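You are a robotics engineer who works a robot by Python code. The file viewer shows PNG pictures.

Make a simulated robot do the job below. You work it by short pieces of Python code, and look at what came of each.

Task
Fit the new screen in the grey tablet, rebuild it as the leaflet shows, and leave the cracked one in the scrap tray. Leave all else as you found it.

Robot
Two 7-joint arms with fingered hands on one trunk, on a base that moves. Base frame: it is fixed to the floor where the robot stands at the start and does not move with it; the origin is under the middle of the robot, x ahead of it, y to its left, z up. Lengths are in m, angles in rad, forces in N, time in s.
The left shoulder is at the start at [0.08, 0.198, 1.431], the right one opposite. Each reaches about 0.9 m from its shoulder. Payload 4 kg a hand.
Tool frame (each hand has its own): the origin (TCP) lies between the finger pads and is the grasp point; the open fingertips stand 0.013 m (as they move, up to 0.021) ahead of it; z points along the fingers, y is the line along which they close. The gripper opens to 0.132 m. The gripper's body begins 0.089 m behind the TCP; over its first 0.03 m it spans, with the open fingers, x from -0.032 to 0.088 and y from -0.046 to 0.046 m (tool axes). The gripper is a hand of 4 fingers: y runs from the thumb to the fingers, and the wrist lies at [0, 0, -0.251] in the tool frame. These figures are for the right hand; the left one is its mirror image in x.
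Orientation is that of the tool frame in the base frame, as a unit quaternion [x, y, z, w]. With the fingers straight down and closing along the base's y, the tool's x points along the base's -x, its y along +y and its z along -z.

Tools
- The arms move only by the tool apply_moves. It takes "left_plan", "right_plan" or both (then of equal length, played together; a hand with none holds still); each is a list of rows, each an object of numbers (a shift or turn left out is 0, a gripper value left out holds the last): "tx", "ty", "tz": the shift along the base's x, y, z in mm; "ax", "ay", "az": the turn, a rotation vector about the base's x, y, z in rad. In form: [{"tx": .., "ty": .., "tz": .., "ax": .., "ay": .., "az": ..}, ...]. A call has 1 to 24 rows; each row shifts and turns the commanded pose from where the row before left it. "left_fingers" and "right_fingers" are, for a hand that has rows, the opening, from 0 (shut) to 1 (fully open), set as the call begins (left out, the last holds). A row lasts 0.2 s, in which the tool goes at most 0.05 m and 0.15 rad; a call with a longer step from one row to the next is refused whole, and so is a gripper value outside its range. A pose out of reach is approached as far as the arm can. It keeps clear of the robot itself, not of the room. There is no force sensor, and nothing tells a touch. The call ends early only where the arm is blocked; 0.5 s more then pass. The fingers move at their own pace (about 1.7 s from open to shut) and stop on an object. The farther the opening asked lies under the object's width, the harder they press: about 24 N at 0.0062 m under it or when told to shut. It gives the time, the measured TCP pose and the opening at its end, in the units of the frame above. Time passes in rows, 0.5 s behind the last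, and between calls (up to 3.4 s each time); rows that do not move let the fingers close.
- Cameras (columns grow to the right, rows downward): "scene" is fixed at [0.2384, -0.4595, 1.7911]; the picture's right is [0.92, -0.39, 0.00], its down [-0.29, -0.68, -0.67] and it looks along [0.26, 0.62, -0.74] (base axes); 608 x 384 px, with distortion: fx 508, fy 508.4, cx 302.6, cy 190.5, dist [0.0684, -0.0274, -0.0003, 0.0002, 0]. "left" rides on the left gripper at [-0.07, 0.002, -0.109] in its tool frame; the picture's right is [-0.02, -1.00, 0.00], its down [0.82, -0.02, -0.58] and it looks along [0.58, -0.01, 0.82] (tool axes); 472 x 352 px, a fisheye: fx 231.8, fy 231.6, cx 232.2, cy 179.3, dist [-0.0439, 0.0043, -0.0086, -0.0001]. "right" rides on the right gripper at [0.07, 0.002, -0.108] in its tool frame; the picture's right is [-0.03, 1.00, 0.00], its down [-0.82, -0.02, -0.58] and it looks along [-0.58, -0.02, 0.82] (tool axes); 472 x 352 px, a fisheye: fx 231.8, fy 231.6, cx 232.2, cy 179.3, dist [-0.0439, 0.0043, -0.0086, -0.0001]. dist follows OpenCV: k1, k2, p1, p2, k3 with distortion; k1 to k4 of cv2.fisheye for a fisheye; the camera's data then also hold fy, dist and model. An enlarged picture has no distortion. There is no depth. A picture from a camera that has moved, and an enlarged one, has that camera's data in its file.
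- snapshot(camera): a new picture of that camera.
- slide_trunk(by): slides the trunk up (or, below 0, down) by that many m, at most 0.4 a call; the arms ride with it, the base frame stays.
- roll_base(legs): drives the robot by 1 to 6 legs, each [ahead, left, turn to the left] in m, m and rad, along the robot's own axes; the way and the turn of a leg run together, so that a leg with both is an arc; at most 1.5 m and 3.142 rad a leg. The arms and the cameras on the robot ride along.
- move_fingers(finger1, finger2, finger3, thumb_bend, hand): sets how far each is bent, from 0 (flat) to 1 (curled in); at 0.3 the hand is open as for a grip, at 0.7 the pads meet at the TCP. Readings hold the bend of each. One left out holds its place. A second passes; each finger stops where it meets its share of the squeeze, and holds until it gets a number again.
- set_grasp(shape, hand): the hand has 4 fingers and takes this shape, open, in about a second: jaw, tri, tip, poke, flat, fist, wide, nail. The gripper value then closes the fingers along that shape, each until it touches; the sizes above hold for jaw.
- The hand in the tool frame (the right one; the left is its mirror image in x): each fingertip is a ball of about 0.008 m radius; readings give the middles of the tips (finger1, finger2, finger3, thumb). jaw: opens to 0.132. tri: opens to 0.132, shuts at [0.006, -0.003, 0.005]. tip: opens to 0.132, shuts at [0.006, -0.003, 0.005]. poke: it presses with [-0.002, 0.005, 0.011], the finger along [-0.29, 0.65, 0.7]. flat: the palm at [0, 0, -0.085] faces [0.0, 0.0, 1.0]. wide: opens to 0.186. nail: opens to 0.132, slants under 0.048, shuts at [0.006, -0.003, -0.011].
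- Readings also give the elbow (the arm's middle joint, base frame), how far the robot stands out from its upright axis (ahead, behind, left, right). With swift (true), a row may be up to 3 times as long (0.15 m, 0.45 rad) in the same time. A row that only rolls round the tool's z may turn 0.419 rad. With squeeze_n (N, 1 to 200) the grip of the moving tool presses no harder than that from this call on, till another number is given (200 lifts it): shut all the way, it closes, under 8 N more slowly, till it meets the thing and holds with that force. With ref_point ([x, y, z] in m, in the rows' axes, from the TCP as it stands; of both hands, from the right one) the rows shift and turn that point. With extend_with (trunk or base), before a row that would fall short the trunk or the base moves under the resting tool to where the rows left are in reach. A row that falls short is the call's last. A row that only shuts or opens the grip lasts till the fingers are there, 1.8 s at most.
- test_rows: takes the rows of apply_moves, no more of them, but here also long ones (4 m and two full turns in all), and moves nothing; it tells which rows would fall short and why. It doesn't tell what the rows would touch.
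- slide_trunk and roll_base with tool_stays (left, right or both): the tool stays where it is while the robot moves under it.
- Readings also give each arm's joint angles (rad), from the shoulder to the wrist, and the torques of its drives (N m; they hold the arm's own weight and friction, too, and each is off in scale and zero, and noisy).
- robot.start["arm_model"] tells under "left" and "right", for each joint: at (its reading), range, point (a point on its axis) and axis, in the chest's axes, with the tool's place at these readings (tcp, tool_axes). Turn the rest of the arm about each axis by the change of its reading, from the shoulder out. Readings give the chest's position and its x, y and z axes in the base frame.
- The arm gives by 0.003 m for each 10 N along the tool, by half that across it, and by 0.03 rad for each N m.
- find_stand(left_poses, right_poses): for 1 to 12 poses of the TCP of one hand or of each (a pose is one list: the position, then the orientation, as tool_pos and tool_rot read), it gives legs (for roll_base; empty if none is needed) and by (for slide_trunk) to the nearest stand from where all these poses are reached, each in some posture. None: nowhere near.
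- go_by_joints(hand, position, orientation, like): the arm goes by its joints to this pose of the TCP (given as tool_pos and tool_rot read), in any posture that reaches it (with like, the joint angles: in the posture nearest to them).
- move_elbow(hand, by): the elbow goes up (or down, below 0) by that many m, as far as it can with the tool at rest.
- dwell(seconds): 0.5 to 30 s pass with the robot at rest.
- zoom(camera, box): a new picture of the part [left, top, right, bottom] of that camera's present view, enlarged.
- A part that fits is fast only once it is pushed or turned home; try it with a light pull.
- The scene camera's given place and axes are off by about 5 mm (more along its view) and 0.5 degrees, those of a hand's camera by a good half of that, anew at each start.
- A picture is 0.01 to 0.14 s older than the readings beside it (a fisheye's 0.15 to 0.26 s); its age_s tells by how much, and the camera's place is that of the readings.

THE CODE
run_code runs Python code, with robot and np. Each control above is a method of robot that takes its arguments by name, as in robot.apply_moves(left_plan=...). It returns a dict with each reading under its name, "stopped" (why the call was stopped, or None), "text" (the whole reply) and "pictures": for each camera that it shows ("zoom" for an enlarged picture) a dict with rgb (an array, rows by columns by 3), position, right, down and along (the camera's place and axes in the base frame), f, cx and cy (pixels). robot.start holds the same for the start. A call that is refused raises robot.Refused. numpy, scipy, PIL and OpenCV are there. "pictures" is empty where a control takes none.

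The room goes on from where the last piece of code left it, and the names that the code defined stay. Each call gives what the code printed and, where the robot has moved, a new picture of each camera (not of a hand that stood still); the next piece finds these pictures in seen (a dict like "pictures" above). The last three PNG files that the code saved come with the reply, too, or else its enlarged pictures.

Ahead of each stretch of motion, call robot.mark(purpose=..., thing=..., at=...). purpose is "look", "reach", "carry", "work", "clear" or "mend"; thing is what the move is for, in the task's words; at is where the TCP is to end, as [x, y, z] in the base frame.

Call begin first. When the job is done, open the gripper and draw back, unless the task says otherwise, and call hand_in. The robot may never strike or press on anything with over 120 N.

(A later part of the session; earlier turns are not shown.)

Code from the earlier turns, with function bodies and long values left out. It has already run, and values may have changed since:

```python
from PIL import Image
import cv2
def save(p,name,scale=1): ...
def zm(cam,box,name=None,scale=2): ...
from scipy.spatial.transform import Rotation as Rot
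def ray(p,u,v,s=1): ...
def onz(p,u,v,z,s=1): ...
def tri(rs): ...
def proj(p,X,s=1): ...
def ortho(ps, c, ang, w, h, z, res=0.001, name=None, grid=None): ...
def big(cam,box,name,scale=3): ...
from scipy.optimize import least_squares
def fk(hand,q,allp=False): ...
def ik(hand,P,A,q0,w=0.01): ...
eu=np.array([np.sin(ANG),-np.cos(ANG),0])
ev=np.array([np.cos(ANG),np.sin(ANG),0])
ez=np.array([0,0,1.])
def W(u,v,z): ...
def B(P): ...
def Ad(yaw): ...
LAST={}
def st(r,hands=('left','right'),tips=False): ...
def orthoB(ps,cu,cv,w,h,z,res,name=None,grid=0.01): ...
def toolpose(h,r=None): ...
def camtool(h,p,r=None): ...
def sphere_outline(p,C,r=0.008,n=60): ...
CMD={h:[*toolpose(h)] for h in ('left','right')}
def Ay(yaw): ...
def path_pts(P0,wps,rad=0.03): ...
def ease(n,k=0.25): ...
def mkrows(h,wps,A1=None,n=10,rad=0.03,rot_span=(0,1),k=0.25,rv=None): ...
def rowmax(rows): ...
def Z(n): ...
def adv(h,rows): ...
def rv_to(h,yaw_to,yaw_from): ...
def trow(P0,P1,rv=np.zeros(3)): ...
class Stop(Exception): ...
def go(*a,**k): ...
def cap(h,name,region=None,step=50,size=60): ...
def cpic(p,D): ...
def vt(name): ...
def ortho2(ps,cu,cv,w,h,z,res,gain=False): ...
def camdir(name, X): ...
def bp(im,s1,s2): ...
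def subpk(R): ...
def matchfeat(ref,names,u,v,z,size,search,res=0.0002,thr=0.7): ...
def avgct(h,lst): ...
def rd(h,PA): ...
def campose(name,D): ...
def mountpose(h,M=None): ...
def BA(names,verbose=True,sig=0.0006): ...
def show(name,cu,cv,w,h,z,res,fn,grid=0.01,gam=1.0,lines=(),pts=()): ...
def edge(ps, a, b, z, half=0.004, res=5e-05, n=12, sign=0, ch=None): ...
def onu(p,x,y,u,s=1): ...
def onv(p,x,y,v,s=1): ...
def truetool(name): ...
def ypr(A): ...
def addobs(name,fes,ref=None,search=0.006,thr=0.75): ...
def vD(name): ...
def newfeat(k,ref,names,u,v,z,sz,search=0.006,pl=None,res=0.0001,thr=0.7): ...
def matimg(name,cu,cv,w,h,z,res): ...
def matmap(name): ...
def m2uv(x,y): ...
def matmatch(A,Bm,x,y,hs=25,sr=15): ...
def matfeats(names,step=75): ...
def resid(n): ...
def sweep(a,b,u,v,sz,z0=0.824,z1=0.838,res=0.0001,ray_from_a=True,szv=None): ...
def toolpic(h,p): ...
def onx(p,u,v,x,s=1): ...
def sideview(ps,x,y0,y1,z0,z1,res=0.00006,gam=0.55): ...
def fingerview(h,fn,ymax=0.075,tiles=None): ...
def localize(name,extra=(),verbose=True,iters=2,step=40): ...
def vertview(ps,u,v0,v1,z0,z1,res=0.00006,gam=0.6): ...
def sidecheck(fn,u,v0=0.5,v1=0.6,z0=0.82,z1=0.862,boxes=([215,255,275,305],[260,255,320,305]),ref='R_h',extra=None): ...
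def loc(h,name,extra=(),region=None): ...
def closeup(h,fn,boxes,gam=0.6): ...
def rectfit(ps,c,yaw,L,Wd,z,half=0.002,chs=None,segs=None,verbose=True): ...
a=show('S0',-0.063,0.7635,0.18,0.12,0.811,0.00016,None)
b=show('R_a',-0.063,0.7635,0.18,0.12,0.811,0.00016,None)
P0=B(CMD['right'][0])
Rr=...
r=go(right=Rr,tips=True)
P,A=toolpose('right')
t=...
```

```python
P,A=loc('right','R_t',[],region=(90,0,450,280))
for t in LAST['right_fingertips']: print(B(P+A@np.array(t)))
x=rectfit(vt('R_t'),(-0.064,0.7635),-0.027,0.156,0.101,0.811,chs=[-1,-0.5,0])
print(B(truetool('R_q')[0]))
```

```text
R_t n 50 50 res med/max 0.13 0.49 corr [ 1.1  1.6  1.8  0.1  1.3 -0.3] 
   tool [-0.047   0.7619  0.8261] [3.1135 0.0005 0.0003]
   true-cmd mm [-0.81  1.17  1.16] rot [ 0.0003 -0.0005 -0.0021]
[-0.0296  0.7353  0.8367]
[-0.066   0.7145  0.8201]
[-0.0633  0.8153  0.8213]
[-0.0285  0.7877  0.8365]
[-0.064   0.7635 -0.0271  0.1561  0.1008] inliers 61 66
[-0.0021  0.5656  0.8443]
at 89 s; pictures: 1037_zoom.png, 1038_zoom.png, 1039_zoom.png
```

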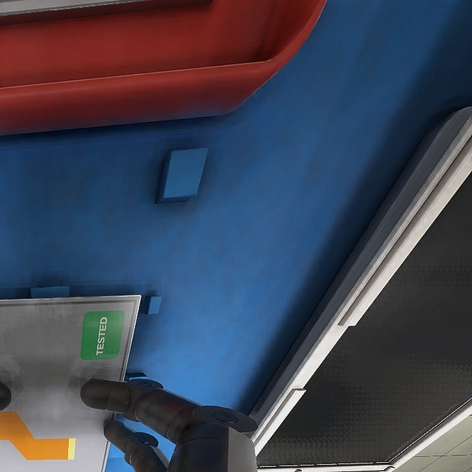

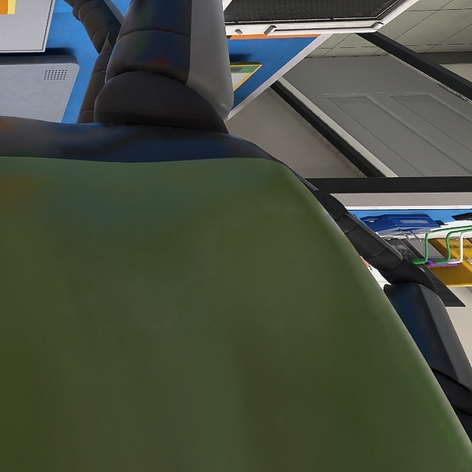

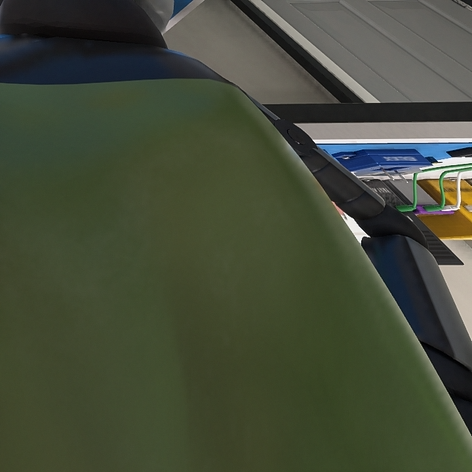

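```python
d=W(0.0005,-0.0009,-0.0014)*1000
r=go(right=[dict(tx=d[0],ty=d[1],tz=d[2])],tips=True)
r=robot.move_fingers(finger2=0.6,finger3=0.6,hand='right'); st(r,['right'],True); print(r['right_bend'])
P,A=loc('right','R_u',[],region=(90,0,450,280))
for t in LAST['right_fingertips']: print(B(P+A@np.array(t)))
x=rectfit(vt('R_u'),(-0.064,0.7635),-0.027,0.156,0.101,0.811,chs=[-1,-0.5,0])
closeup('right','a.png',([120,155,180,215],[295,155,355,215]))
```

```text
t 90.0 stopped None
right uvz [-0.0485  0.7594  0.8259] yaw -3.1697 zaxis [-0.0028  0.0006 -1.    ] w 0.0371 q [-0.44  0.68  0.3   0.47  0.55 -1.75 -2.13]
   tips [[0.0182, 0.0261, -0.0106], [-0.0181, 0.0465, 0.0051], [-0.0178, -0.0529, 0.0048], [0.0178, -0.0263, -0.0104]] tq [0.08, 14.01, 16.14, 6.32, -0.17, -0.1, -0.03]
   cmd [-0.0457  0.7598  0.8235] meas-cmd mm [-2.8 -0.4  2.4] rot [ 0.0006  0.0028 -0.0021]
t 90.9 stopped None
right uvz [-0.0483  0.7597  0.8264] yaw -3.1714 zaxis [-0.0055  0.0013 -1.    ] w 0.0371 q [-0.44  0.68  0.31  0.48  0.55 -1.75 -2.13]
   tips [[0.0182, 0.0261, -0.0106], [-0.0181, 0.0472, 0.006], [-0.0182, -0.0488, 0.0055], [0.0178, -0.0263, -0.0104]] tq [-0.23, 12.83, 16.0, 6.43, 0.01, -0.08, -0.04]
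[0.63, 0.46, 0.45, 0.99]
R_u n 52 52 res med/max 0.12 1.09 corr [-0.  -0.2  0.4 -0.2  0.8  2.1] 
   tool [-0.0468  0.7605  0.826 ] [ 3.1115 -0.0054  0.0014]
   true-cmd mm [-1.09  0.69  2.54] rot [ 0.0013  0.0054 -0.0041]
[-0.0293  0.7338  0.8365]
[-0.0663  0.7139  0.8201]
[-0.0635  0.8098  0.8207]
[-0.0282  0.7862  0.8364]
[-0.064   0.7627 -0.0283  0.156   0.1009] inliers 60 66
at 91 s; pictures: scene, a.png
```

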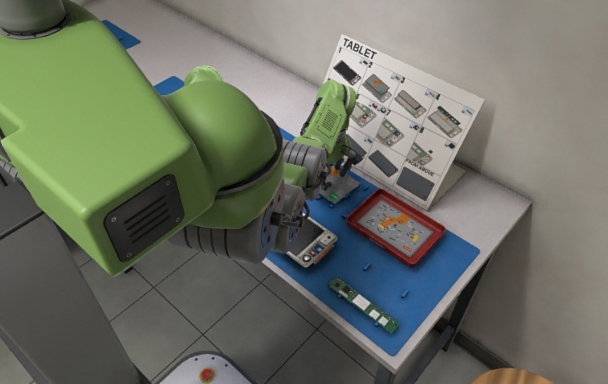

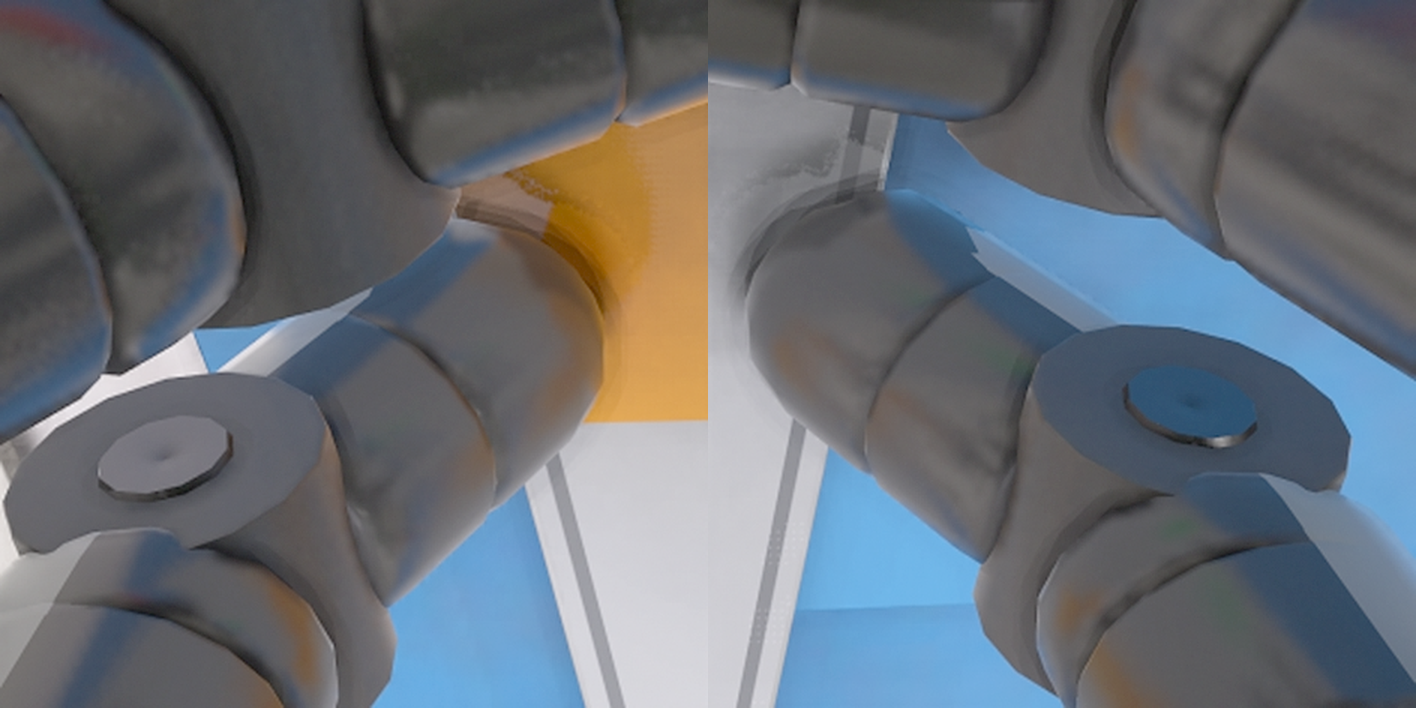

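```python
robot.mark(purpose='carry',thing='new screen',at=list(W(-0.002,0.566,0.8445)))
r=go(right=[dict(tz=2.0)]*3+[dict(tz=3.0)]*3+Z(1),tips=True)
P,A=loc('right','R_v',[],region=(90,0,450,280))
p=zm('right',[110,0,360,270]);save(p,'a.png',2.5)
```

```text
t 92.8 stopped None
right uvz [-0.0472  0.7595  0.8386] yaw -3.1697 zaxis [-0.0017 -0.0011 -1.    ] w 0.0372 q [-0.44  0.65  0.36  0.49  0.57 -1.81 -2.1 ]
   tips [[0.0182, 0.0261, -0.0106], [-0.0175, 0.0478, 0.0057], [-0.0173, -0.0481, 0.0055], [0.0178, -0.0263, -0.0104]] tq [-0.23, 16.8, 19.56, 8.42, -0.15, 0.06, 0.01]
   cmd [-0.0457  0.7598  0.8385] meas-cmd mm [-1.5 -0.3  0.1] rot [-0.0011  0.0017 -0.0021]
R_v n 58 58 res med/max 0.14 0.51 corr [ 0.2  1.1  0.4 -0.5  0.3  0.6] 
   tool [-0.0466  0.7598  0.8377] [ 3.1118 -0.0013 -0.0002]
   true-cmd mm [-0.85  0.01 -0.78] rot [-0.0002  0.0013 -0.0037]
at 93 s; pictures: scene, right, a.png
```

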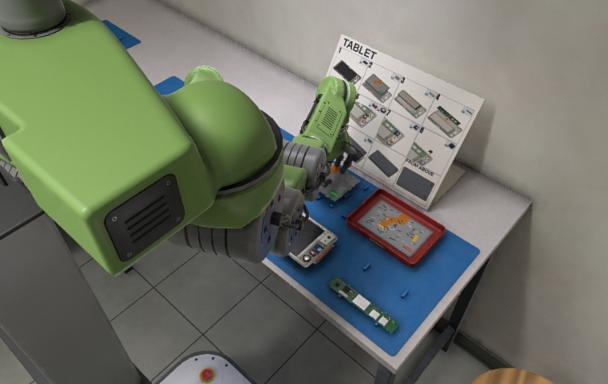

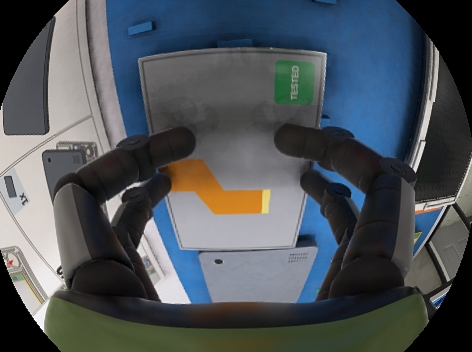

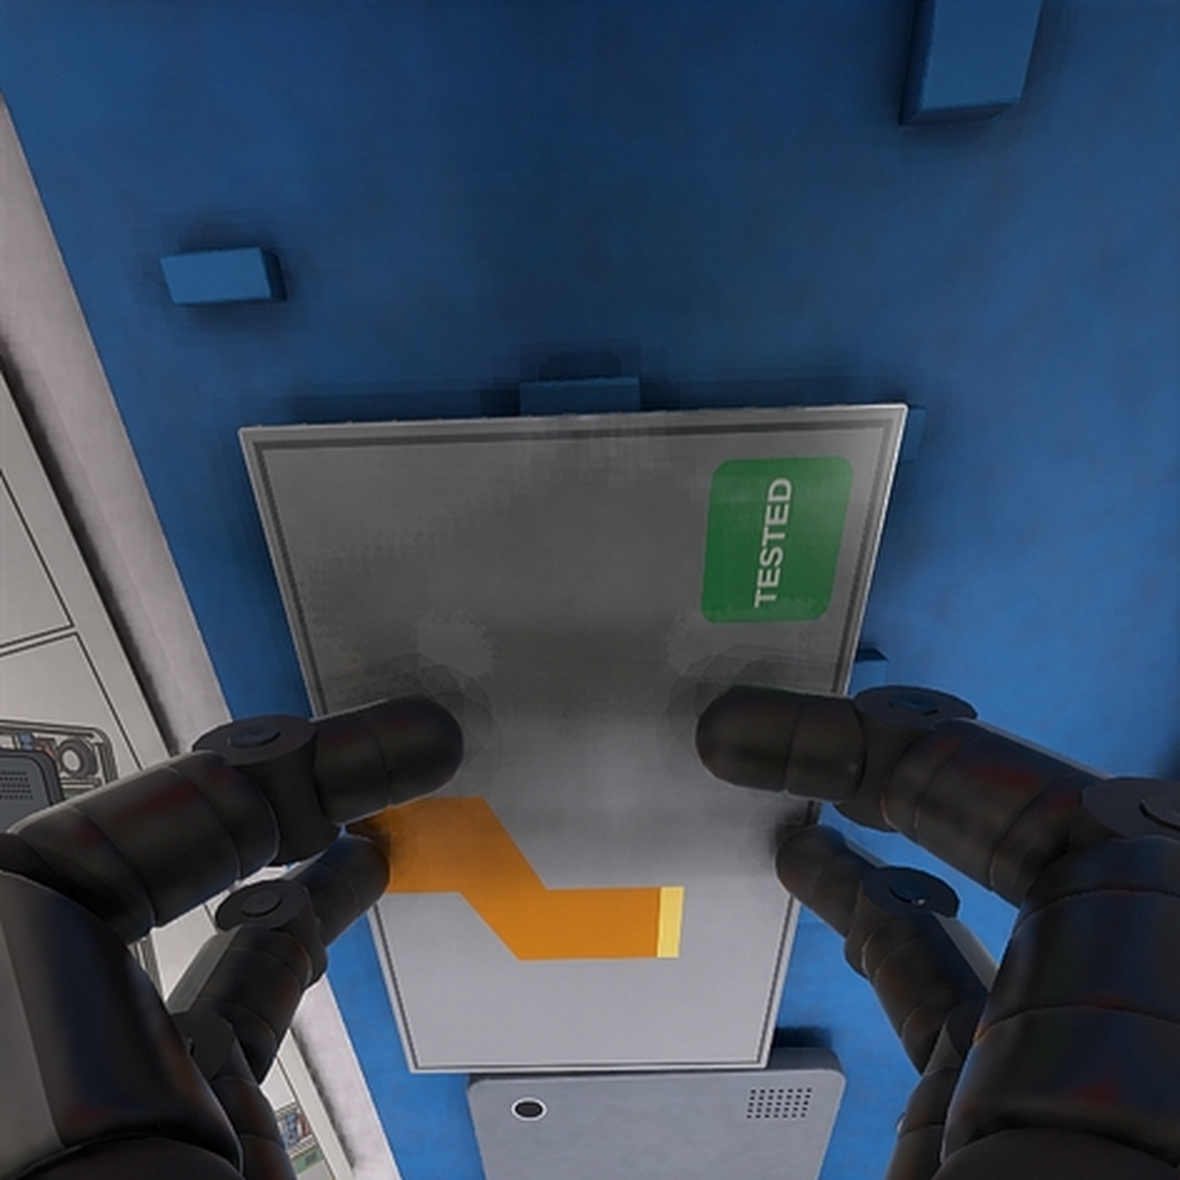

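```python
from scipy.ndimage import gaussian_filter1d as gf
def Tm(u,v,z,yaw=0,rx=0,ry=0):
    Rb=np.stack([eu,ev,ez],1); return (W(u,v,z),Rb@Rot.from_euler('ZYX',[yaw,ry,rx]).as_matrix())
def Tp(T):
    Rb=np.stack([eu,ev,ez],1); y,ry,rx=Rot.from_matrix(Rb.T@T[1]).as_euler('ZYX'); return np.r_[B(T[0]),y,rx,ry]
def samp(ps,T,a,b,kind,half,n,res=0.00004,sig=0.00012,zl=0.0,minq=0):
    a=np.array(a,float);b=np.array(b,float);L=np.linalg.norm(b-a);d=(b-a)/L;nr=np.array([-d[1],d[0]]);out=[]
    s=np.arange(-half,half,res); l=np.linspace(-L/n/2,L/n/2,9)
    for t in (np.arange(n)+.5)/n:
        c=a+(b-a)*t; q=c+s[:,None,None]*nr+l[None,:,None]*d
        P=T[0]+np.concatenate([q,np.full(q.shape[:2]+(1,),zl)],-1).reshape(-1,3)@T[1].T
        bs=None
        for p in ps:
            if ((P[0]-p['position'])@p['along'])<=0: continue
            uv=proj(p,P[[0,8,-9,-1]]);hh,ww=p['rgb'].shape[:2]; sc=min(uv[:,0].min(),uv[:,1].min(),ww-1-uv[:,0].max(),hh-1-uv[:,1].max())
            if sc>2 and (bs is None or p['f']>bs[0]): bs=(p['f'],p)
        if bs is None: continue
        p=bs[1];uv=proj(p,P).reshape(len(s),9,2).astype(np.float32)
        im=cv2.remap(p['rgb'].astype(np.float32),uv[...,0],uv[...,1],cv2.INTER_CUBIC).mean(1)
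        if isinstance(kind,str): m=gf(np.log(im.mean(1)+5),0.00035/res,order=2)*(0.00035/res)**2
        else: m=(gf(im,sig/res,axis=0,order=1)*(sig/res))@np.array(kind,float)
        k=int(0.25*len(s)) if isinstance(kind,str) else 4
        i=np.argmax(m[k:-k])+k
        if m[i]<=minq: continue
        X=T[0]+T[1]@np.r_[c+s[i]*nr,zl]; dd=X-p['position']
        out.append((p['position'],dd/np.linalg.norm(dd),a,nr,zl))
    return out
def rectsegs(L,Wd,kind,f=0.46,n=14):
    return [((-L*f,Wd/2),(L*f,Wd/2),kind,n),((L*f,-Wd/2),(-L*f,-Wd/2),kind,n),((-L/2,-Wd*f),(-L/2,Wd*f),kind,n),((L/2,Wd*f),(L/2,-Wd*f),kind,n)]
def posefit(pss,x0,segs,halfs=(0.003,0.0015),free=(1,1,1,1,1,1),minq=0.02,verbose=True,ret=False):
    x=np.array(x0,float);fr=np.array(free,bool)
    if isinstance(pss[0],dict): pss=[pss]
    for half in halfs:
        T=Tm(*x);ob=[]
        for ps in pss:
            for sg in segs: ob+=samp(ps,T,sg[0],sg[1],sg[2],half,sg[3],minq=minq if isinstance(sg[2],str) else minq*100,zl=sg[4] if len(sg)>4 else 0.0)
        O=np.array([o[0] for o in ob]);D=np.array([o[1] for o in ob]);Aa=np.array([o[2] for o in ob]);N=np.array([o[3] for o in ob]);Zl=np.array([o[4] for o in ob])
        def f(y):
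            xx=x.copy();xx[fr]=y;P,R=Tm(*xx);o=(O-P)@R;d=D@R;q=o+d*((Zl-o[:,2])/d[:,2])[:,None]
            return ((q[:,:2]-Aa)*N).sum(1)/0.00008
        s=least_squares(f,x[fr],loss='soft_l1',f_scale=3,x_scale=0.001)
        s=least_squares(f,s.x,loss='cauchy',x_scale=0.001); x[fr]=s.x
    inl=np.abs(s.fun)<2
    if verbose: print('pose',np.round(x,5),'inl',inl.sum(),len(inl),'rms mm',np.round(np.sqrt(np.mean(s.fun[inl]**2))*0.08,3))
    return (x,s.fun*0.08,ob) if ret else x
for L_,W_ in ((0.1514,0.0963),):
    x,res_,ob=posefit(vt('R_s'),[-0.064,0.7635,0.811,-0.027,0,0],rectsegs(L_,W_,'dark'),free=(1,1,0,1,0,0),ret=True); print(np.round(res_,2))
    x,res_,ob=posefit(vt('R_n'),[-0.0204,0.5671,0.8298,-0.003,0,0],rectsegs(L_,W_,'dark'),halfs=(0.0015,0.0012),free=(1,1,0,1,0,0),ret=True); print(np.round(res_,2))
```

```text
pose [-0.0642  0.7635  0.811  -0.0269  0.      0.    ] inl 35 52 rms mm 0.078
[-0.11 -0.16 -0.12 -0.12 -0.09 -0.13  0.1  -0.1  -0.11 -0.15 -0.15 -0.05
 -0.05 -0.05 -0.02 -0.42  0.05 -0.23 -0.19 -0.03 -0.08 -0.04 -0.04 -0.05
 -0.2  -0.2  -0.25 -0.21 -0.25 -0.25 -0.21 -0.26 -0.26 -0.18 -0.26 -0.26
 -0.23 -0.27 -0.01 -0.01 -0.02 -0.02 -0.06 -0.06 -0.06 -0.07 -0.03  0.01
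 -0.03 -0.03 -0.04 -0.04]
pose [-0.0205  0.567   0.8298 -0.0038  0.      0.    ] inl 26 51 rms mm 0.054
[-0.29 -0.29 -0.21 -0.25 -0.21 -0.21 -0.17 -0.17 -0.21 -0.17 -0.03 -0.03
  0.01 -0.03 -0.19 -0.15 -0.07 -0.11 -0.03  0.01 -0.03 -0.11  0.01 -0.
 -0.   -0.   -0.   -0.04 -0.04 -0.04 -0.08 -0.04 -0.08 -0.   -0.   -0.
 -0.   -0.36 -0.32 -0.32 -0.32 -0.32 -0.36 -0.4  -0.36 -0.36 -0.36 -0.36
 -0.36 -0.36 -0.36]
at 93 s; pictures: none, as the robot has not moved
```

```python
SCRSEG=rectsegs(0.1511,0.0961,'dark')
for n in ('R_n','R_o','R_j'):
    x=posefit(vt(n),[-0.0204,0.5671,0.8298,-0.003,0,0],SCRSEG,halfs=(0.0015,0.0012))
SEAT=posefit([vt('R_n'),vt('R_o')],[-0.0204,0.5671,0.8298,-0.003,0,0],SCRSEG,halfs=(0.0015,0.0012),free=(1,1,1,1,0,0))
xs=posefit(vt('R_v'),[-0.064,0.762,0.8225,-0.028,0,0],SCRSEG,halfs=(0.004,0.002,0.0012))
def inhand(name,x):
    P,A=truetool(name);T=Tm(*x); return A.T@(T[0]-P),A.T@T[1]
def toolfor(G,x):
    T=Tm(*x);A=T[1]@G[1].T; return T[0]-A@G[0],A
G=inhand('R_v',xs); print(G[0])
Pt,At=toolfor(G,SEAT); print(B(Pt),ypr(At))
```

```text
pose [-0.0208  0.5669  0.8298 -0.0034 -0.0002 -0.0008] inl 51 52 rms mm 0.038
pose [-0.0208  0.5668  0.8297 -0.0035  0.0009 -0.0004] inl 49 50 rms mm 0.045
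pose [-0.0209  0.5677  0.8305 -0.0027 -0.0029 -0.0121] inl 35 48 rms mm 0.049
pose [-0.0208  0.5669  0.8297 -0.0035  0.      0.    ] inl 99 102 rms mm 0.05
pose [-0.0636  0.7619  0.8252 -0.0266 -0.0036 -0.0139] inl 43 50 rms mm 0.055
[-0.0171 -0.0016  0.0125]
[-0.0035  0.5651  0.842 ] [ 3.1349 -0.0152  0.0034]
at 93 s; pictures: none, as the robot has not moved
```

```python
P,A=truetool('R_v'); CMD['right']=[P,A]
P0=B(P); pt=B(Pt)
Rr=mkrows('right',[W(P0[0],P0[1],0.864),W(pt[0],pt[1],0.864),W(pt[0],pt[1],pt[2]+0.009)],At,n=16,rad=0.018,rot_span=(0.1,0.8))+Z(2)
print(rowmax(Rr)); t=robot.test_rows(right_plan=Rr)['text'];print(t)
if 'every row' in t:
    r=go(right=Rr,tips=True)
    P,A=loc('right','R_w',[],region=(20,0,380,280))
    x0=Tp((P+A@G[0],A@G[1])); xs=posefit(vt('R_w'),x0,SCRSEG,halfs=(0.002,0.0012)); print('pred',x0); print('err',np.round((xs-SEAT)*1000,2))
    show('R_w',-0.007,0.566,0.224,0.14,0.8297,0.00016,'a.png');
```

```text
(np.float64(17.90427571599058), np.float64(0.003037939001917083))
every row is in reach
right fingertips at the last pose, as now bent (base frame): [[0.496, 0.214, 0.862], [0.461, 0.238, 0.846], [0.548, 0.278, 0.847], [0.543, 0.235, 0.863]]
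t 96.4 stopped None
right uvz [-0.0057  0.5665  0.8523] yaw -3.1464 zaxis [-0.0176  0.0054 -0.9998] w 0.0372 q [-0.55 -0.4   1.04  1.14  0.8  -2.22 -1.79]
   tips [[0.0182, 0.0261, -0.0106], [-0.0175, 0.0478, 0.0057], [-0.0173, -0.0481, 0.0055], [0.0178, -0.0263, -0.0104]] tq [0.05, 6.54, 18.45, 9.51, -0.03, -0.04, -0.05]
   cmd [-0.0035  0.5651  0.851 ] meas-cmd mm [-2.2  1.4  1.3] rot [0.002  0.0024 0.0018]
R_w n 82 82 res med/max 0.1 0.47 corr [ 1.2 -1.6  2.1 -0.5  1.4  0.7] 
   tool [-0.0042  0.5655  0.8512] [ 3.1366 -0.0173  0.0047]
   true-cmd mm [-0.66  0.43  0.25] rot [0.0013 0.0021 0.0017]
pose [-0.0215  0.5675  0.8388 -0.0021 -0.0089  0.0023] inl 42 49 rms mm 0.059
pred [-0.0214  0.5673  0.839  -0.0018  0.0013  0.0021]
err [-0.7   0.57  9.13  1.39 -8.9   2.34]
at 96 s; pictures: scene, right, a.png
```

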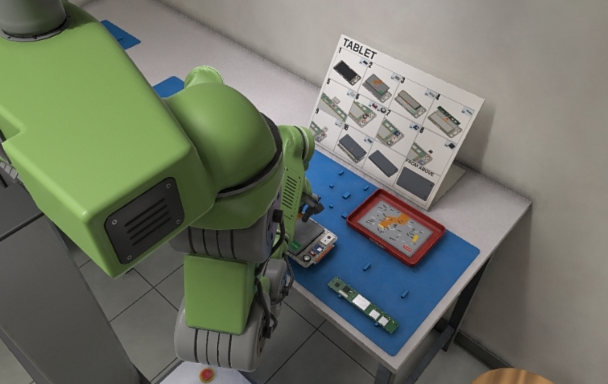

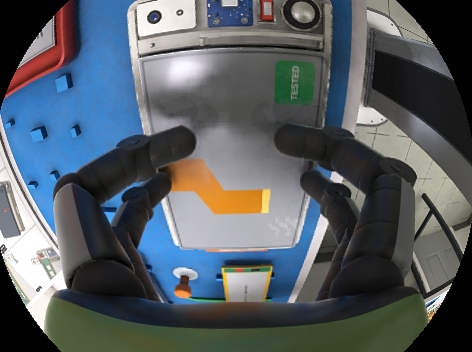

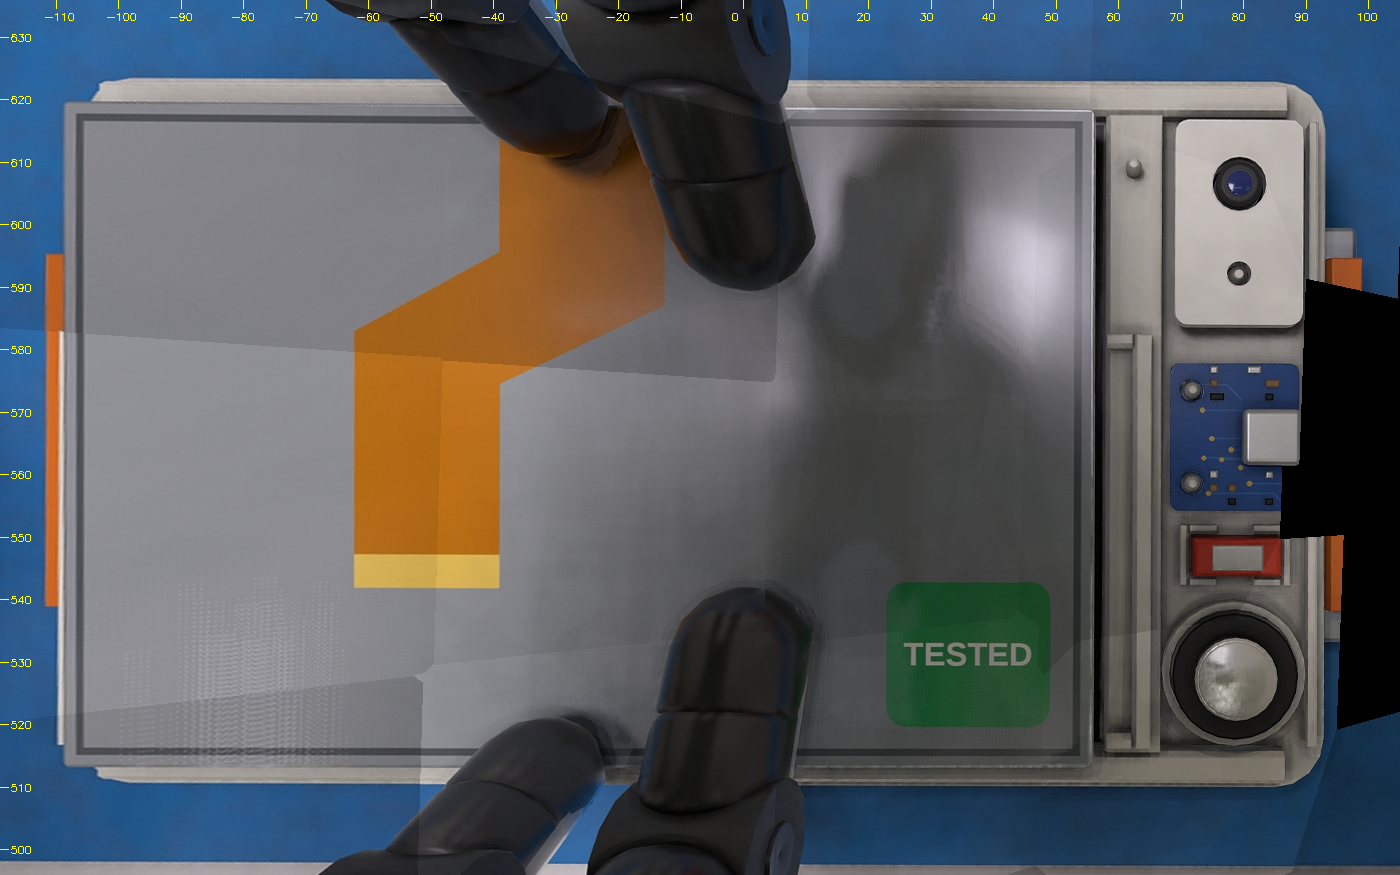

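```python
def servo(h,name,xs,xt,n=4,settle=2,gain=1.0,**kw):
    P,A=truetool(name); G=inhand(name,xs); Pt,At=toolfor(G,xt)
    CMD[h]=[P,A]
    rows=mkrows(h,[Pt],At,n=n)+Z(settle)
    r=go(**{h:rows},**kw); return G
def meas(h,name,G,segs,ref,region=(20,0,380,280),halfs=(0.002,0.0012),**kw):
    P,A=loc(h,name,[],region=region)
    x0=Tp((P+A@G[0],A@G[1])); xs=posefit(vt(name),x0,segs,halfs=halfs,**kw)
    print('in-hand change',np.round((xs-x0)*1000,2)); print('ERR (u,v,z,yaw,roll,pitch)',np.round((xs-ref)*1000,2)); return xs
G=servo('right','R_w',xs,SEAT+np.array([0,0,0.0040,0,0,0]),tips=True)
xs=meas('right','R_x',G,SCRSEG,SEAT)
show('R_x',-0.007,0.566,0.224,0.14,0.8297,0.00016,'a.png');
p=zm('scene',[290,215,345,270]);save(p,'b.png',2)
```

```text
t 97.7 stopped None
right uvz [-0.0039  0.5661  0.8482] yaw -3.1455 zaxis [-0.0196  0.0159 -0.9997] w 0.0372 q [-0.55 -0.4   1.03  1.16  0.78 -2.2  -1.8 ]
   tips [[0.0182, 0.0261, -0.0106], [-0.0175, 0.0478, 0.0057], [-0.0175, -0.0482, 0.0061], [0.0178, -0.0263, -0.0104]] tq [-0.55, 5.09, 15.74, 7.7, 0.02, 0.0, -0.1]
   cmd [-0.0035  0.5648  0.8461] meas-cmd mm [-0.4  1.3  2.1] rot [0.0023 0.0047 0.0026]
R_x n 85 85 res med/max 0.09 0.6 corr [ 0.2  8.7  4.4 -0.8  0.7  0.8] 
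   tool [-0.0027  0.5653  0.8475] [ 3.1373 -0.0181  0.0048]
   true-cmd mm [0.8  0.49 1.36] rot [-0.0088  0.0032  0.0021]
pose [-0.02    0.5674  0.8356 -0.0042 -0.      0.0028] inl 39 45 rms mm 0.046
in-hand change [-0.02  0.13  0.48 -2.8   8.81 -0.35]
ERR (u,v,z,yaw,roll,pitch) [ 0.74  0.47  5.87 -0.77 -0.02  2.8 ]
at 98 s; pictures: scene, right, a.png, b.png
```

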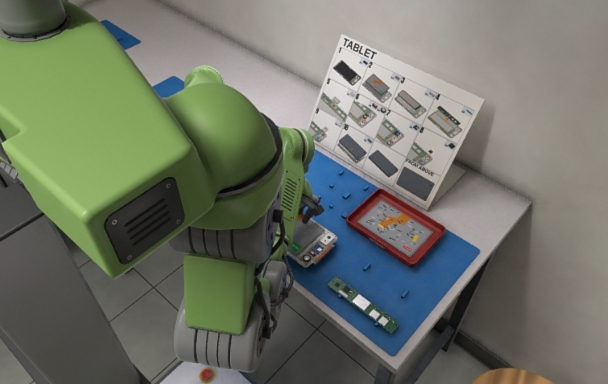

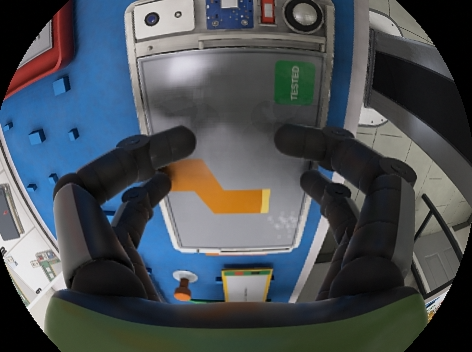

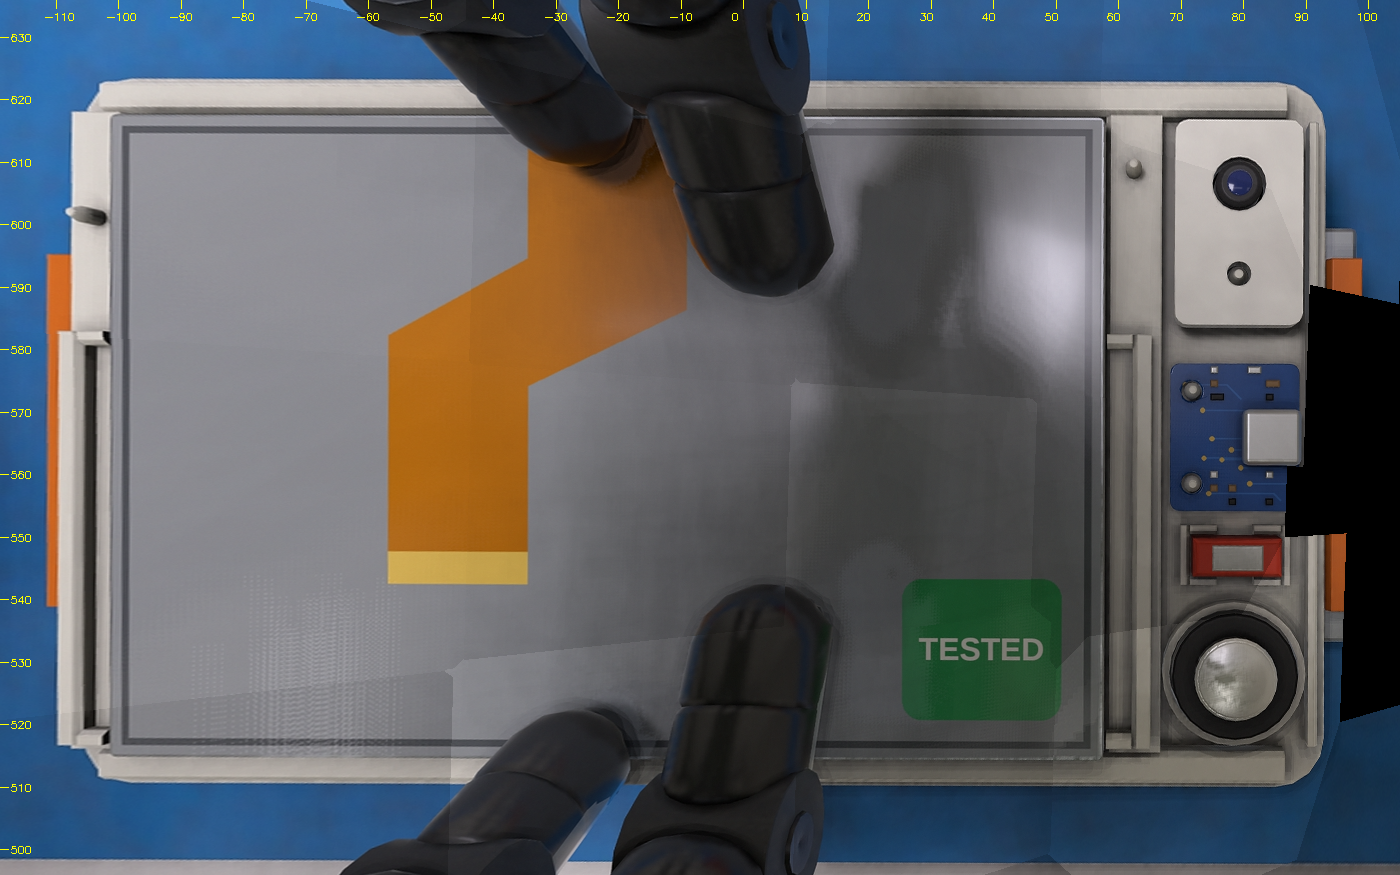

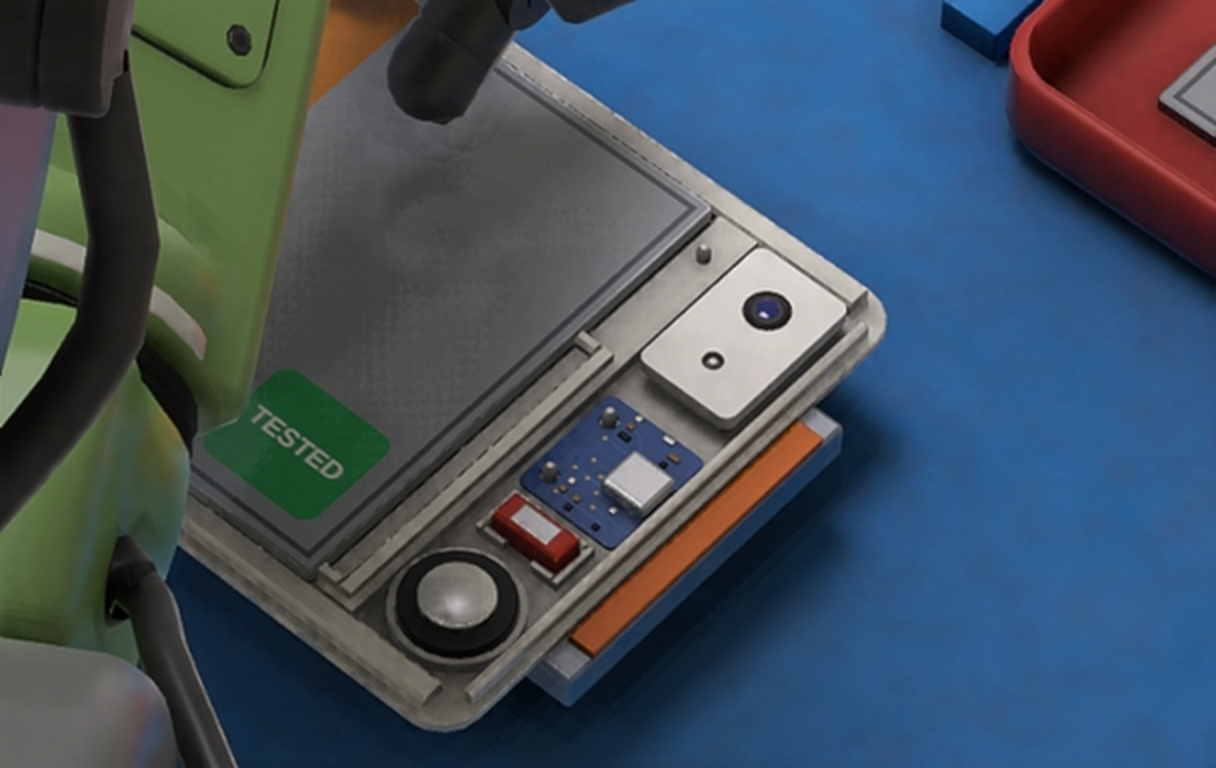

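```python
x_s=posefit(vt('R_s'),[-0.064,0.7635,0.811,-0.027,0,0],SCRSEG,halfs=(0.0015,0.0012),free=(1,1,0,1,0,0))
def objview(ps,x,w,h,res,fn=None,segs=(),zl=0,c=(0,0),gam=1):
    T=Tm(*x);Wd=int(w/res);H=int(h/res)
    uu,vv=np.meshgrid((np.arange(Wd)-Wd/2+.5)*res+c[0],-(np.arange(H)-H/2+.5)*res+c[1])
    P=T[0]+np.stack([uu,vv,np.full_like(uu,zl)],-1).reshape(-1,3)@T[1].T
    out=np.zeros((H,Wd,3),np.uint8);best=np.full((H,Wd),-1e9)
    for p in ps:
        hh,ww=p['rgb'].shape[:2]; uv=proj(p,P).reshape(H,Wd,2).astype(np.float32)
        sc=np.minimum(np.minimum(uv[...,0],ww-1-uv[...,0]),np.minimum(uv[...,1],hh-1-uv[...,1]))
        s2=np.minimum(sc,40)+p['f']/20
        m=(sc>=1)&(s2>best)&(((P-p['position'])@p['along']).reshape(H,Wd)>0.01)
        if m.any(): im=cv2.remap(p['rgb'],uv[...,0],uv[...,1],cv2.INTER_CUBIC); out[m]=im[m];best[m]=s2[m]
    out=(255*(out/255.)**gam).astype(np.uint8).copy()
    f=lambda a:(((a[0]-c[0])/res+Wd/2-.5),(-(a[1]-c[1])/res+H/2-.5))
    for sg in segs:
        for t in np.linspace(0,1,8):
            q=f(np.array(sg[0])*(1-t)+np.array(sg[1])*t); cv2.circle(out,(int(round(q[0])),int(round(q[1]))),1,(255,0,255),-1)
    for k in range(int(np.ceil((c[0]-w/2)*100)),int((c[0]+w/2)*100)+1):
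        X=int(round(f((k/100,0))[0])); cv2.line(out,(X,0),(X,8),(255,255,0)); cv2.putText(out,str(k*10),(X-10,20),0,0.35,(255,255,0))
    for k in range(int(np.ceil((c[1]-h/2)*100)),int((c[1]+h/2)*100)+1):
        X=int(round(f((0,k/100))[1])); cv2.line(out,(0,X),(8,X),(255,255,0)); cv2.putText(out,str(k*10),(10,X+4),0,0.35,(255,255,0))
    if fn: Image.fromarray(out).save(fn)
    return out
def calibsegs(ps,x,segs,half=0.002):
    T=Tm(*x);out=[]
    for sg in segs:
        zl=sg[4] if len(sg)>4 else 0.0
        ob=samp(ps,T,sg[0],sg[1],sg[2],half,sg[3],zl=zl)
        a=np.array(sg[0],float);b=np.array(sg[1],float);L=np.linalg.norm(b-a);d=(b-a)/L;nr=np.array([-d[1],d[0]]);ts=[];es=[]
        for o,dd,_,_,_ in ob:
            o=(o-T[0])@T[1];dd=dd@T[1];q=(o+dd*(zl-o[2])/dd[2])[:2]-a; ts.append(q@d);es.append(q@nr)
        ts=np.array(ts);es=np.array(es)
        s=least_squares(lambda k:(k[0]+k[1]*(ts/L-.5)-es)/0.00006,[np.median(es),0],loss='cauchy',x_scale=0.001)
        print(np.round(s.x*1000,2),np.round(np.median(np.abs(s.fun))*0.06,3),len(ts),end=' | ')
        out.append((tuple(a+nr*(s.x[0]-s.x[1]/2)),tuple(b+nr*(s.x[0]+s.x[1]/2)))+tuple(sg[2:]))
    print();return out
OR=[1,0,-1]; GR=[-1,1,0]   # orange / green on the left of the direction of travel
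FLEX=[((-0.0345,0.014),(-0.0345,-0.016),OR,8),((-0.0125,-0.016),(-0.0125,0.006),OR,6),((-0.033,-0.023),(-0.014,-0.023),OR,5),
      ((-0.0145,0.0268),(-0.0325,0.0171),OR,6),((-0.0105,0.009),(0.0105,0.019),OR,6),((-0.0125,0.040),(-0.0125,0.030),OR,4),
      ((0.0468,-0.025),(0.0468,-0.040),GR,5),((0.0718,-0.040),(0.0718,-0.025),GR,5),((0.069,-0.0217),(0.050,-0.0217),GR,5),((0.050,-0.0437),(0.069,-0.0437),GR,5)]
FLEX=calibsegs(vt('R_s'),x_s,FLEX)
objview(vt('R_s'),x_s,0.17,0.11,0.00013,'a.png',FLEX+SCRSEG);
def scrfit(name,x0):
    x=posefit(vt(name),x0,FLEX,halfs=(0.005,0.002),verbose=False)
    return posefit(vt(name),x,FLEX+SCRSEG,halfs=(0.0014,0.001))
for n,x0 in (('R_u',[-0.064,0.7627,0.811,-0.028,0,0]),('R_v',[-0.064,0.762,0.8225,-0.028,0,0]),('R_w',[-0.0215,0.5675,0.8365,-0.002,0,0.01]),('R_x',[-0.02,0.567,0.8322,-0.002,0,0])):
    x=scrfit(n,x0); g=inhand(n,x); print('  ',n,g[0],Rot.from_matrix(g[1]).as_euler('xyz'))
```

```text
pose [-0.0641  0.7635  0.811  -0.027   0.      0.    ] inl 49 51 rms mm 0.034
[ 0.22 -0.02] 0.019 8 | [-0.16  0.  ] 0.0 6 | [-0.12 -0.  ] 0.0 5 | [0.   0.23] 0.02 6 | [-0.03  0.19] 0.009 6 | [0. 0.] 0.0 4 | [-0.28  0.  ] 0.0 5 | [0.28 0.  ] 0.0 5 | [0.32 0.  ] 0.0 5 | [-0.52  0.  ] 0.0 5 | 
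pose [-0.0641  0.7626  0.811  -0.0284 -0.0003  0.    ] inl 105 105 rms mm 0.018
   R_u [-0.0173 -0.0016  0.0151] [ 3.1401  0.0054 -0.0017]
pose [-0.0638  0.7607  0.8222 -0.0284 -0.002  -0.0042] inl 103 104 rms mm 0.016
   R_v [-0.0173 -0.0004  0.0156] [ 3.1398  0.0055 -0.0014]
pose [-0.0218  0.566   0.8357 -0.0045  0.0031  0.0087] inl 104 104 rms mm 0.035
   R_w [-0.0173 -0.0003  0.0158] [ 3.14    0.0086 -0.0004]
pose [-0.0203  0.566   0.832  -0.0038  0.0016 -0.0005] inl 104 105 rms mm 0.041
   R_x [-0.0173 -0.0005  0.0158] [ 3.1384  0.0186 -0.0005]
at 98 s; pictures: a.png
```

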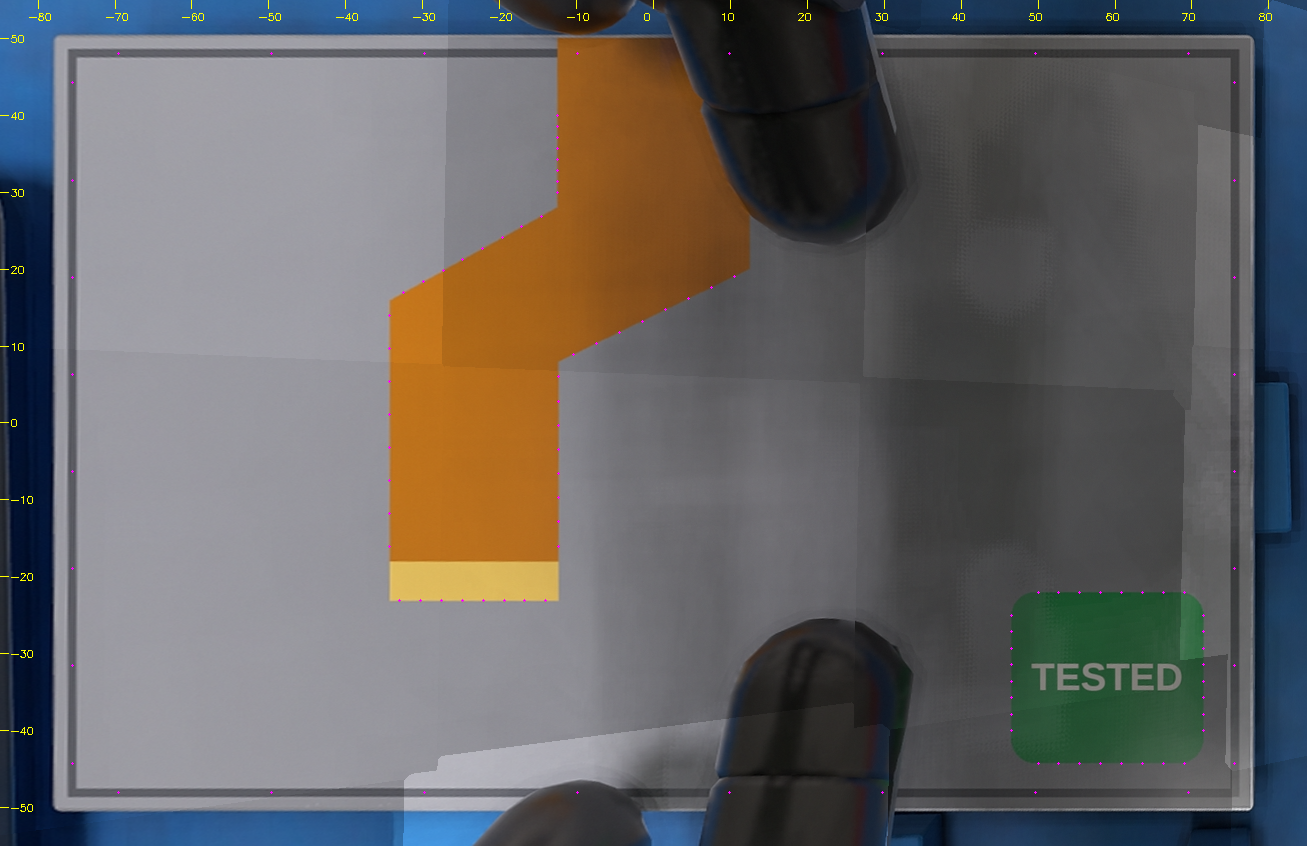

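```python
def step(h,du=0,dv=0,dz=0,ru=0,rv=0,rz=0,n=1,settle=2,**kw):
    d=W(du,dv,dz)/n; a=W(ru,rv,rz)/n
    rows=[dict(tx=d[0],ty=d[1],tz=d[2],ax=a[0],ay=a[1],az=a[2]) for _ in range(n)]+Z(settle)
    return go(**{h:rows},**kw)
robot.mark(purpose='work',thing='new screen',at=list(W(-0.0035,0.566,0.845)))
r=step('right',du=-0.5,dv=1.4,dz=-0.6,ru=-0.011,n=3,tips=True)
P,A=loc('right','R_y',[])
xs=scrfit('R_y',[-0.0207,0.5668,0.8305,-0.0035,0,0]); print('ERR',np.round((xs-SEAT)*1000,2))
p=zm('scene',[290,215,345,270]);save(p,'b.png',2)
```

```text
t 98.8 stopped None
right uvz [-0.0029  0.5656  0.8459] yaw -3.1464 zaxis [-0.011   0.0025 -0.9999] w 0.0371 q [-0.55 -0.39  1.03  1.14  0.79 -2.21 -1.8 ]
   tips [[0.0182, 0.0261, -0.0106], [-0.018, 0.0473, 0.0062], [-0.0175, -0.0482, 0.0061], [0.0178, -0.0263, -0.0104]] tq [-0.3, 7.13, 17.85, 8.97, -0.12, 0.07, -0.03]
   cmd [-0.004   0.5662  0.8455] meas-cmd mm [ 1.1 -0.7  0.4] rot [-0.0002 -0.0039  0.0015]
R_y n 82 82 res med/max 0.1 0.48 corr [-0.2  0.1  0.9  1.2  0.7  2.6] 
   tool [-0.0029  0.5655  0.8463] [ 3.137  -0.0107  0.0028]
   true-cmd mm [ 1.08 -0.7   0.79] rot [ 0.0002 -0.0042  0.0017]
pose [-0.0204  0.5667  0.8306 -0.0043 -0.0006 -0.0126] inl 105 105 rms mm 0.038
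ERR [  0.33  -0.13   0.89  -0.8   -0.61 -12.65]
at 99 s; pictures: scene, b.png
```

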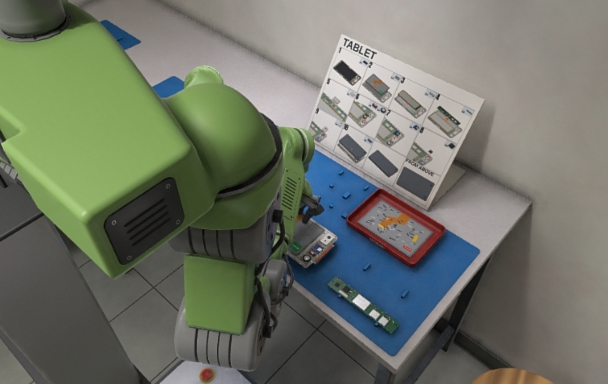

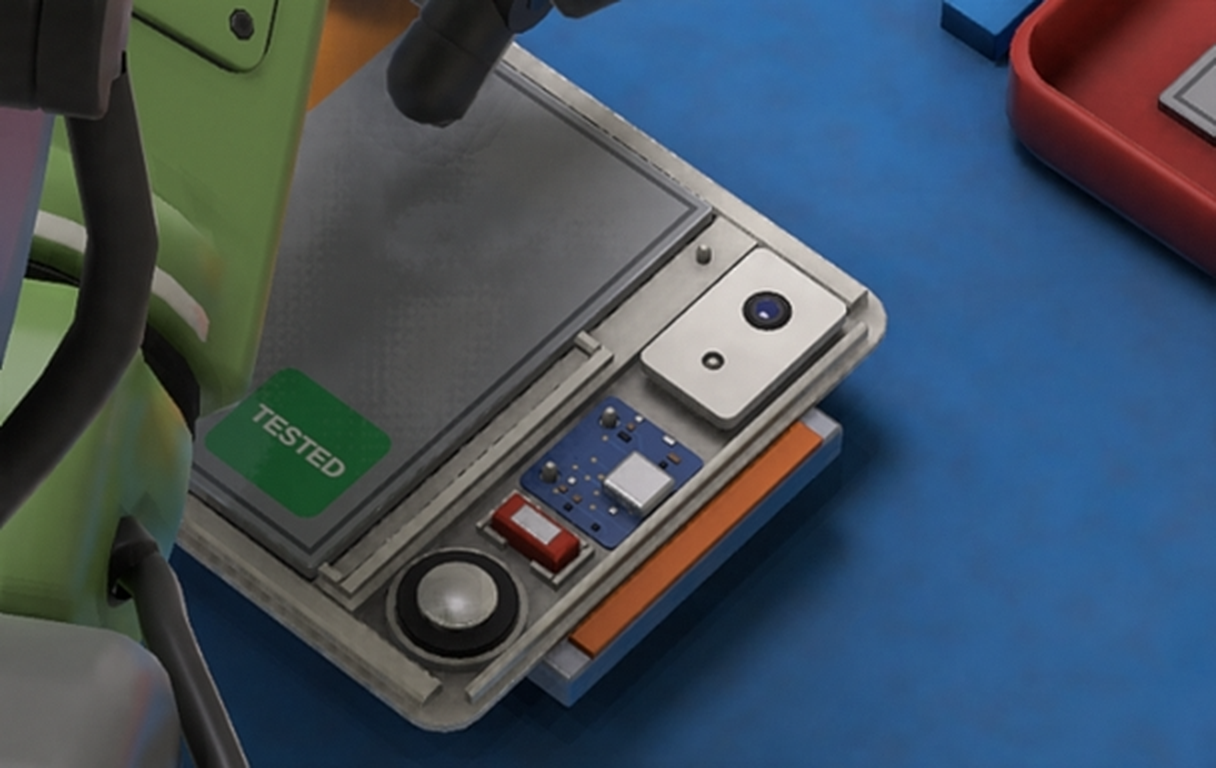

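```python
r=step('right',du=-0.9,dv=0.2,dz=-0.8,rv=-0.006,n=2,tips=True)
P,A=loc('right','R_z',[])
xs=scrfit('R_z',[-0.0207,0.5668,0.830,-0.0035,0,-0.005]); print('ERR',np.round((xs-SEAT)*1000,2))
p=zm('scene',[290,215,345,270]);save(p,'b.png',2)
```

```text
t 99.7 stopped None
right uvz [-0.004   0.5653  0.846 ] yaw -3.1464 zaxis [-0.011   0.0025 -0.9999] w 0.0371 q [-0.55 -0.39  1.03  1.14  0.79 -2.21 -1.8 ]
   tips [[0.0182, 0.0261, -0.0106], [-0.018, 0.0473, 0.0062], [-0.0175, -0.0482, 0.0061], [0.0178, -0.0263, -0.0104]] tq [-0.3, 6.81, 18.24, 9.07, -0.03, 0.05, 0.0]
   cmd [-0.0049  0.5664  0.8447] meas-cmd mm [ 1.  -1.2  1.3] rot [-0.0002  0.0021  0.0015]
R_z n 84 84 res med/max 0.09 0.52 corr [-0.1 -0.5 -1.7  0.7  1.5  0.5] 
   tool [-0.0034  0.566   0.846 ] [ 3.1369 -0.0107  0.004 ]
   true-cmd mm [ 1.57 -0.39  1.25] rot [0.0014 0.0018 0.0016]
pose [-0.0208  0.5673  0.8303 -0.0042  0.0003 -0.0088] inl 104 105 rms mm 0.034
ERR [-0.07  0.4   0.55 -0.77  0.3  -8.81]
at 100 s; pictures: scene, b.png
```

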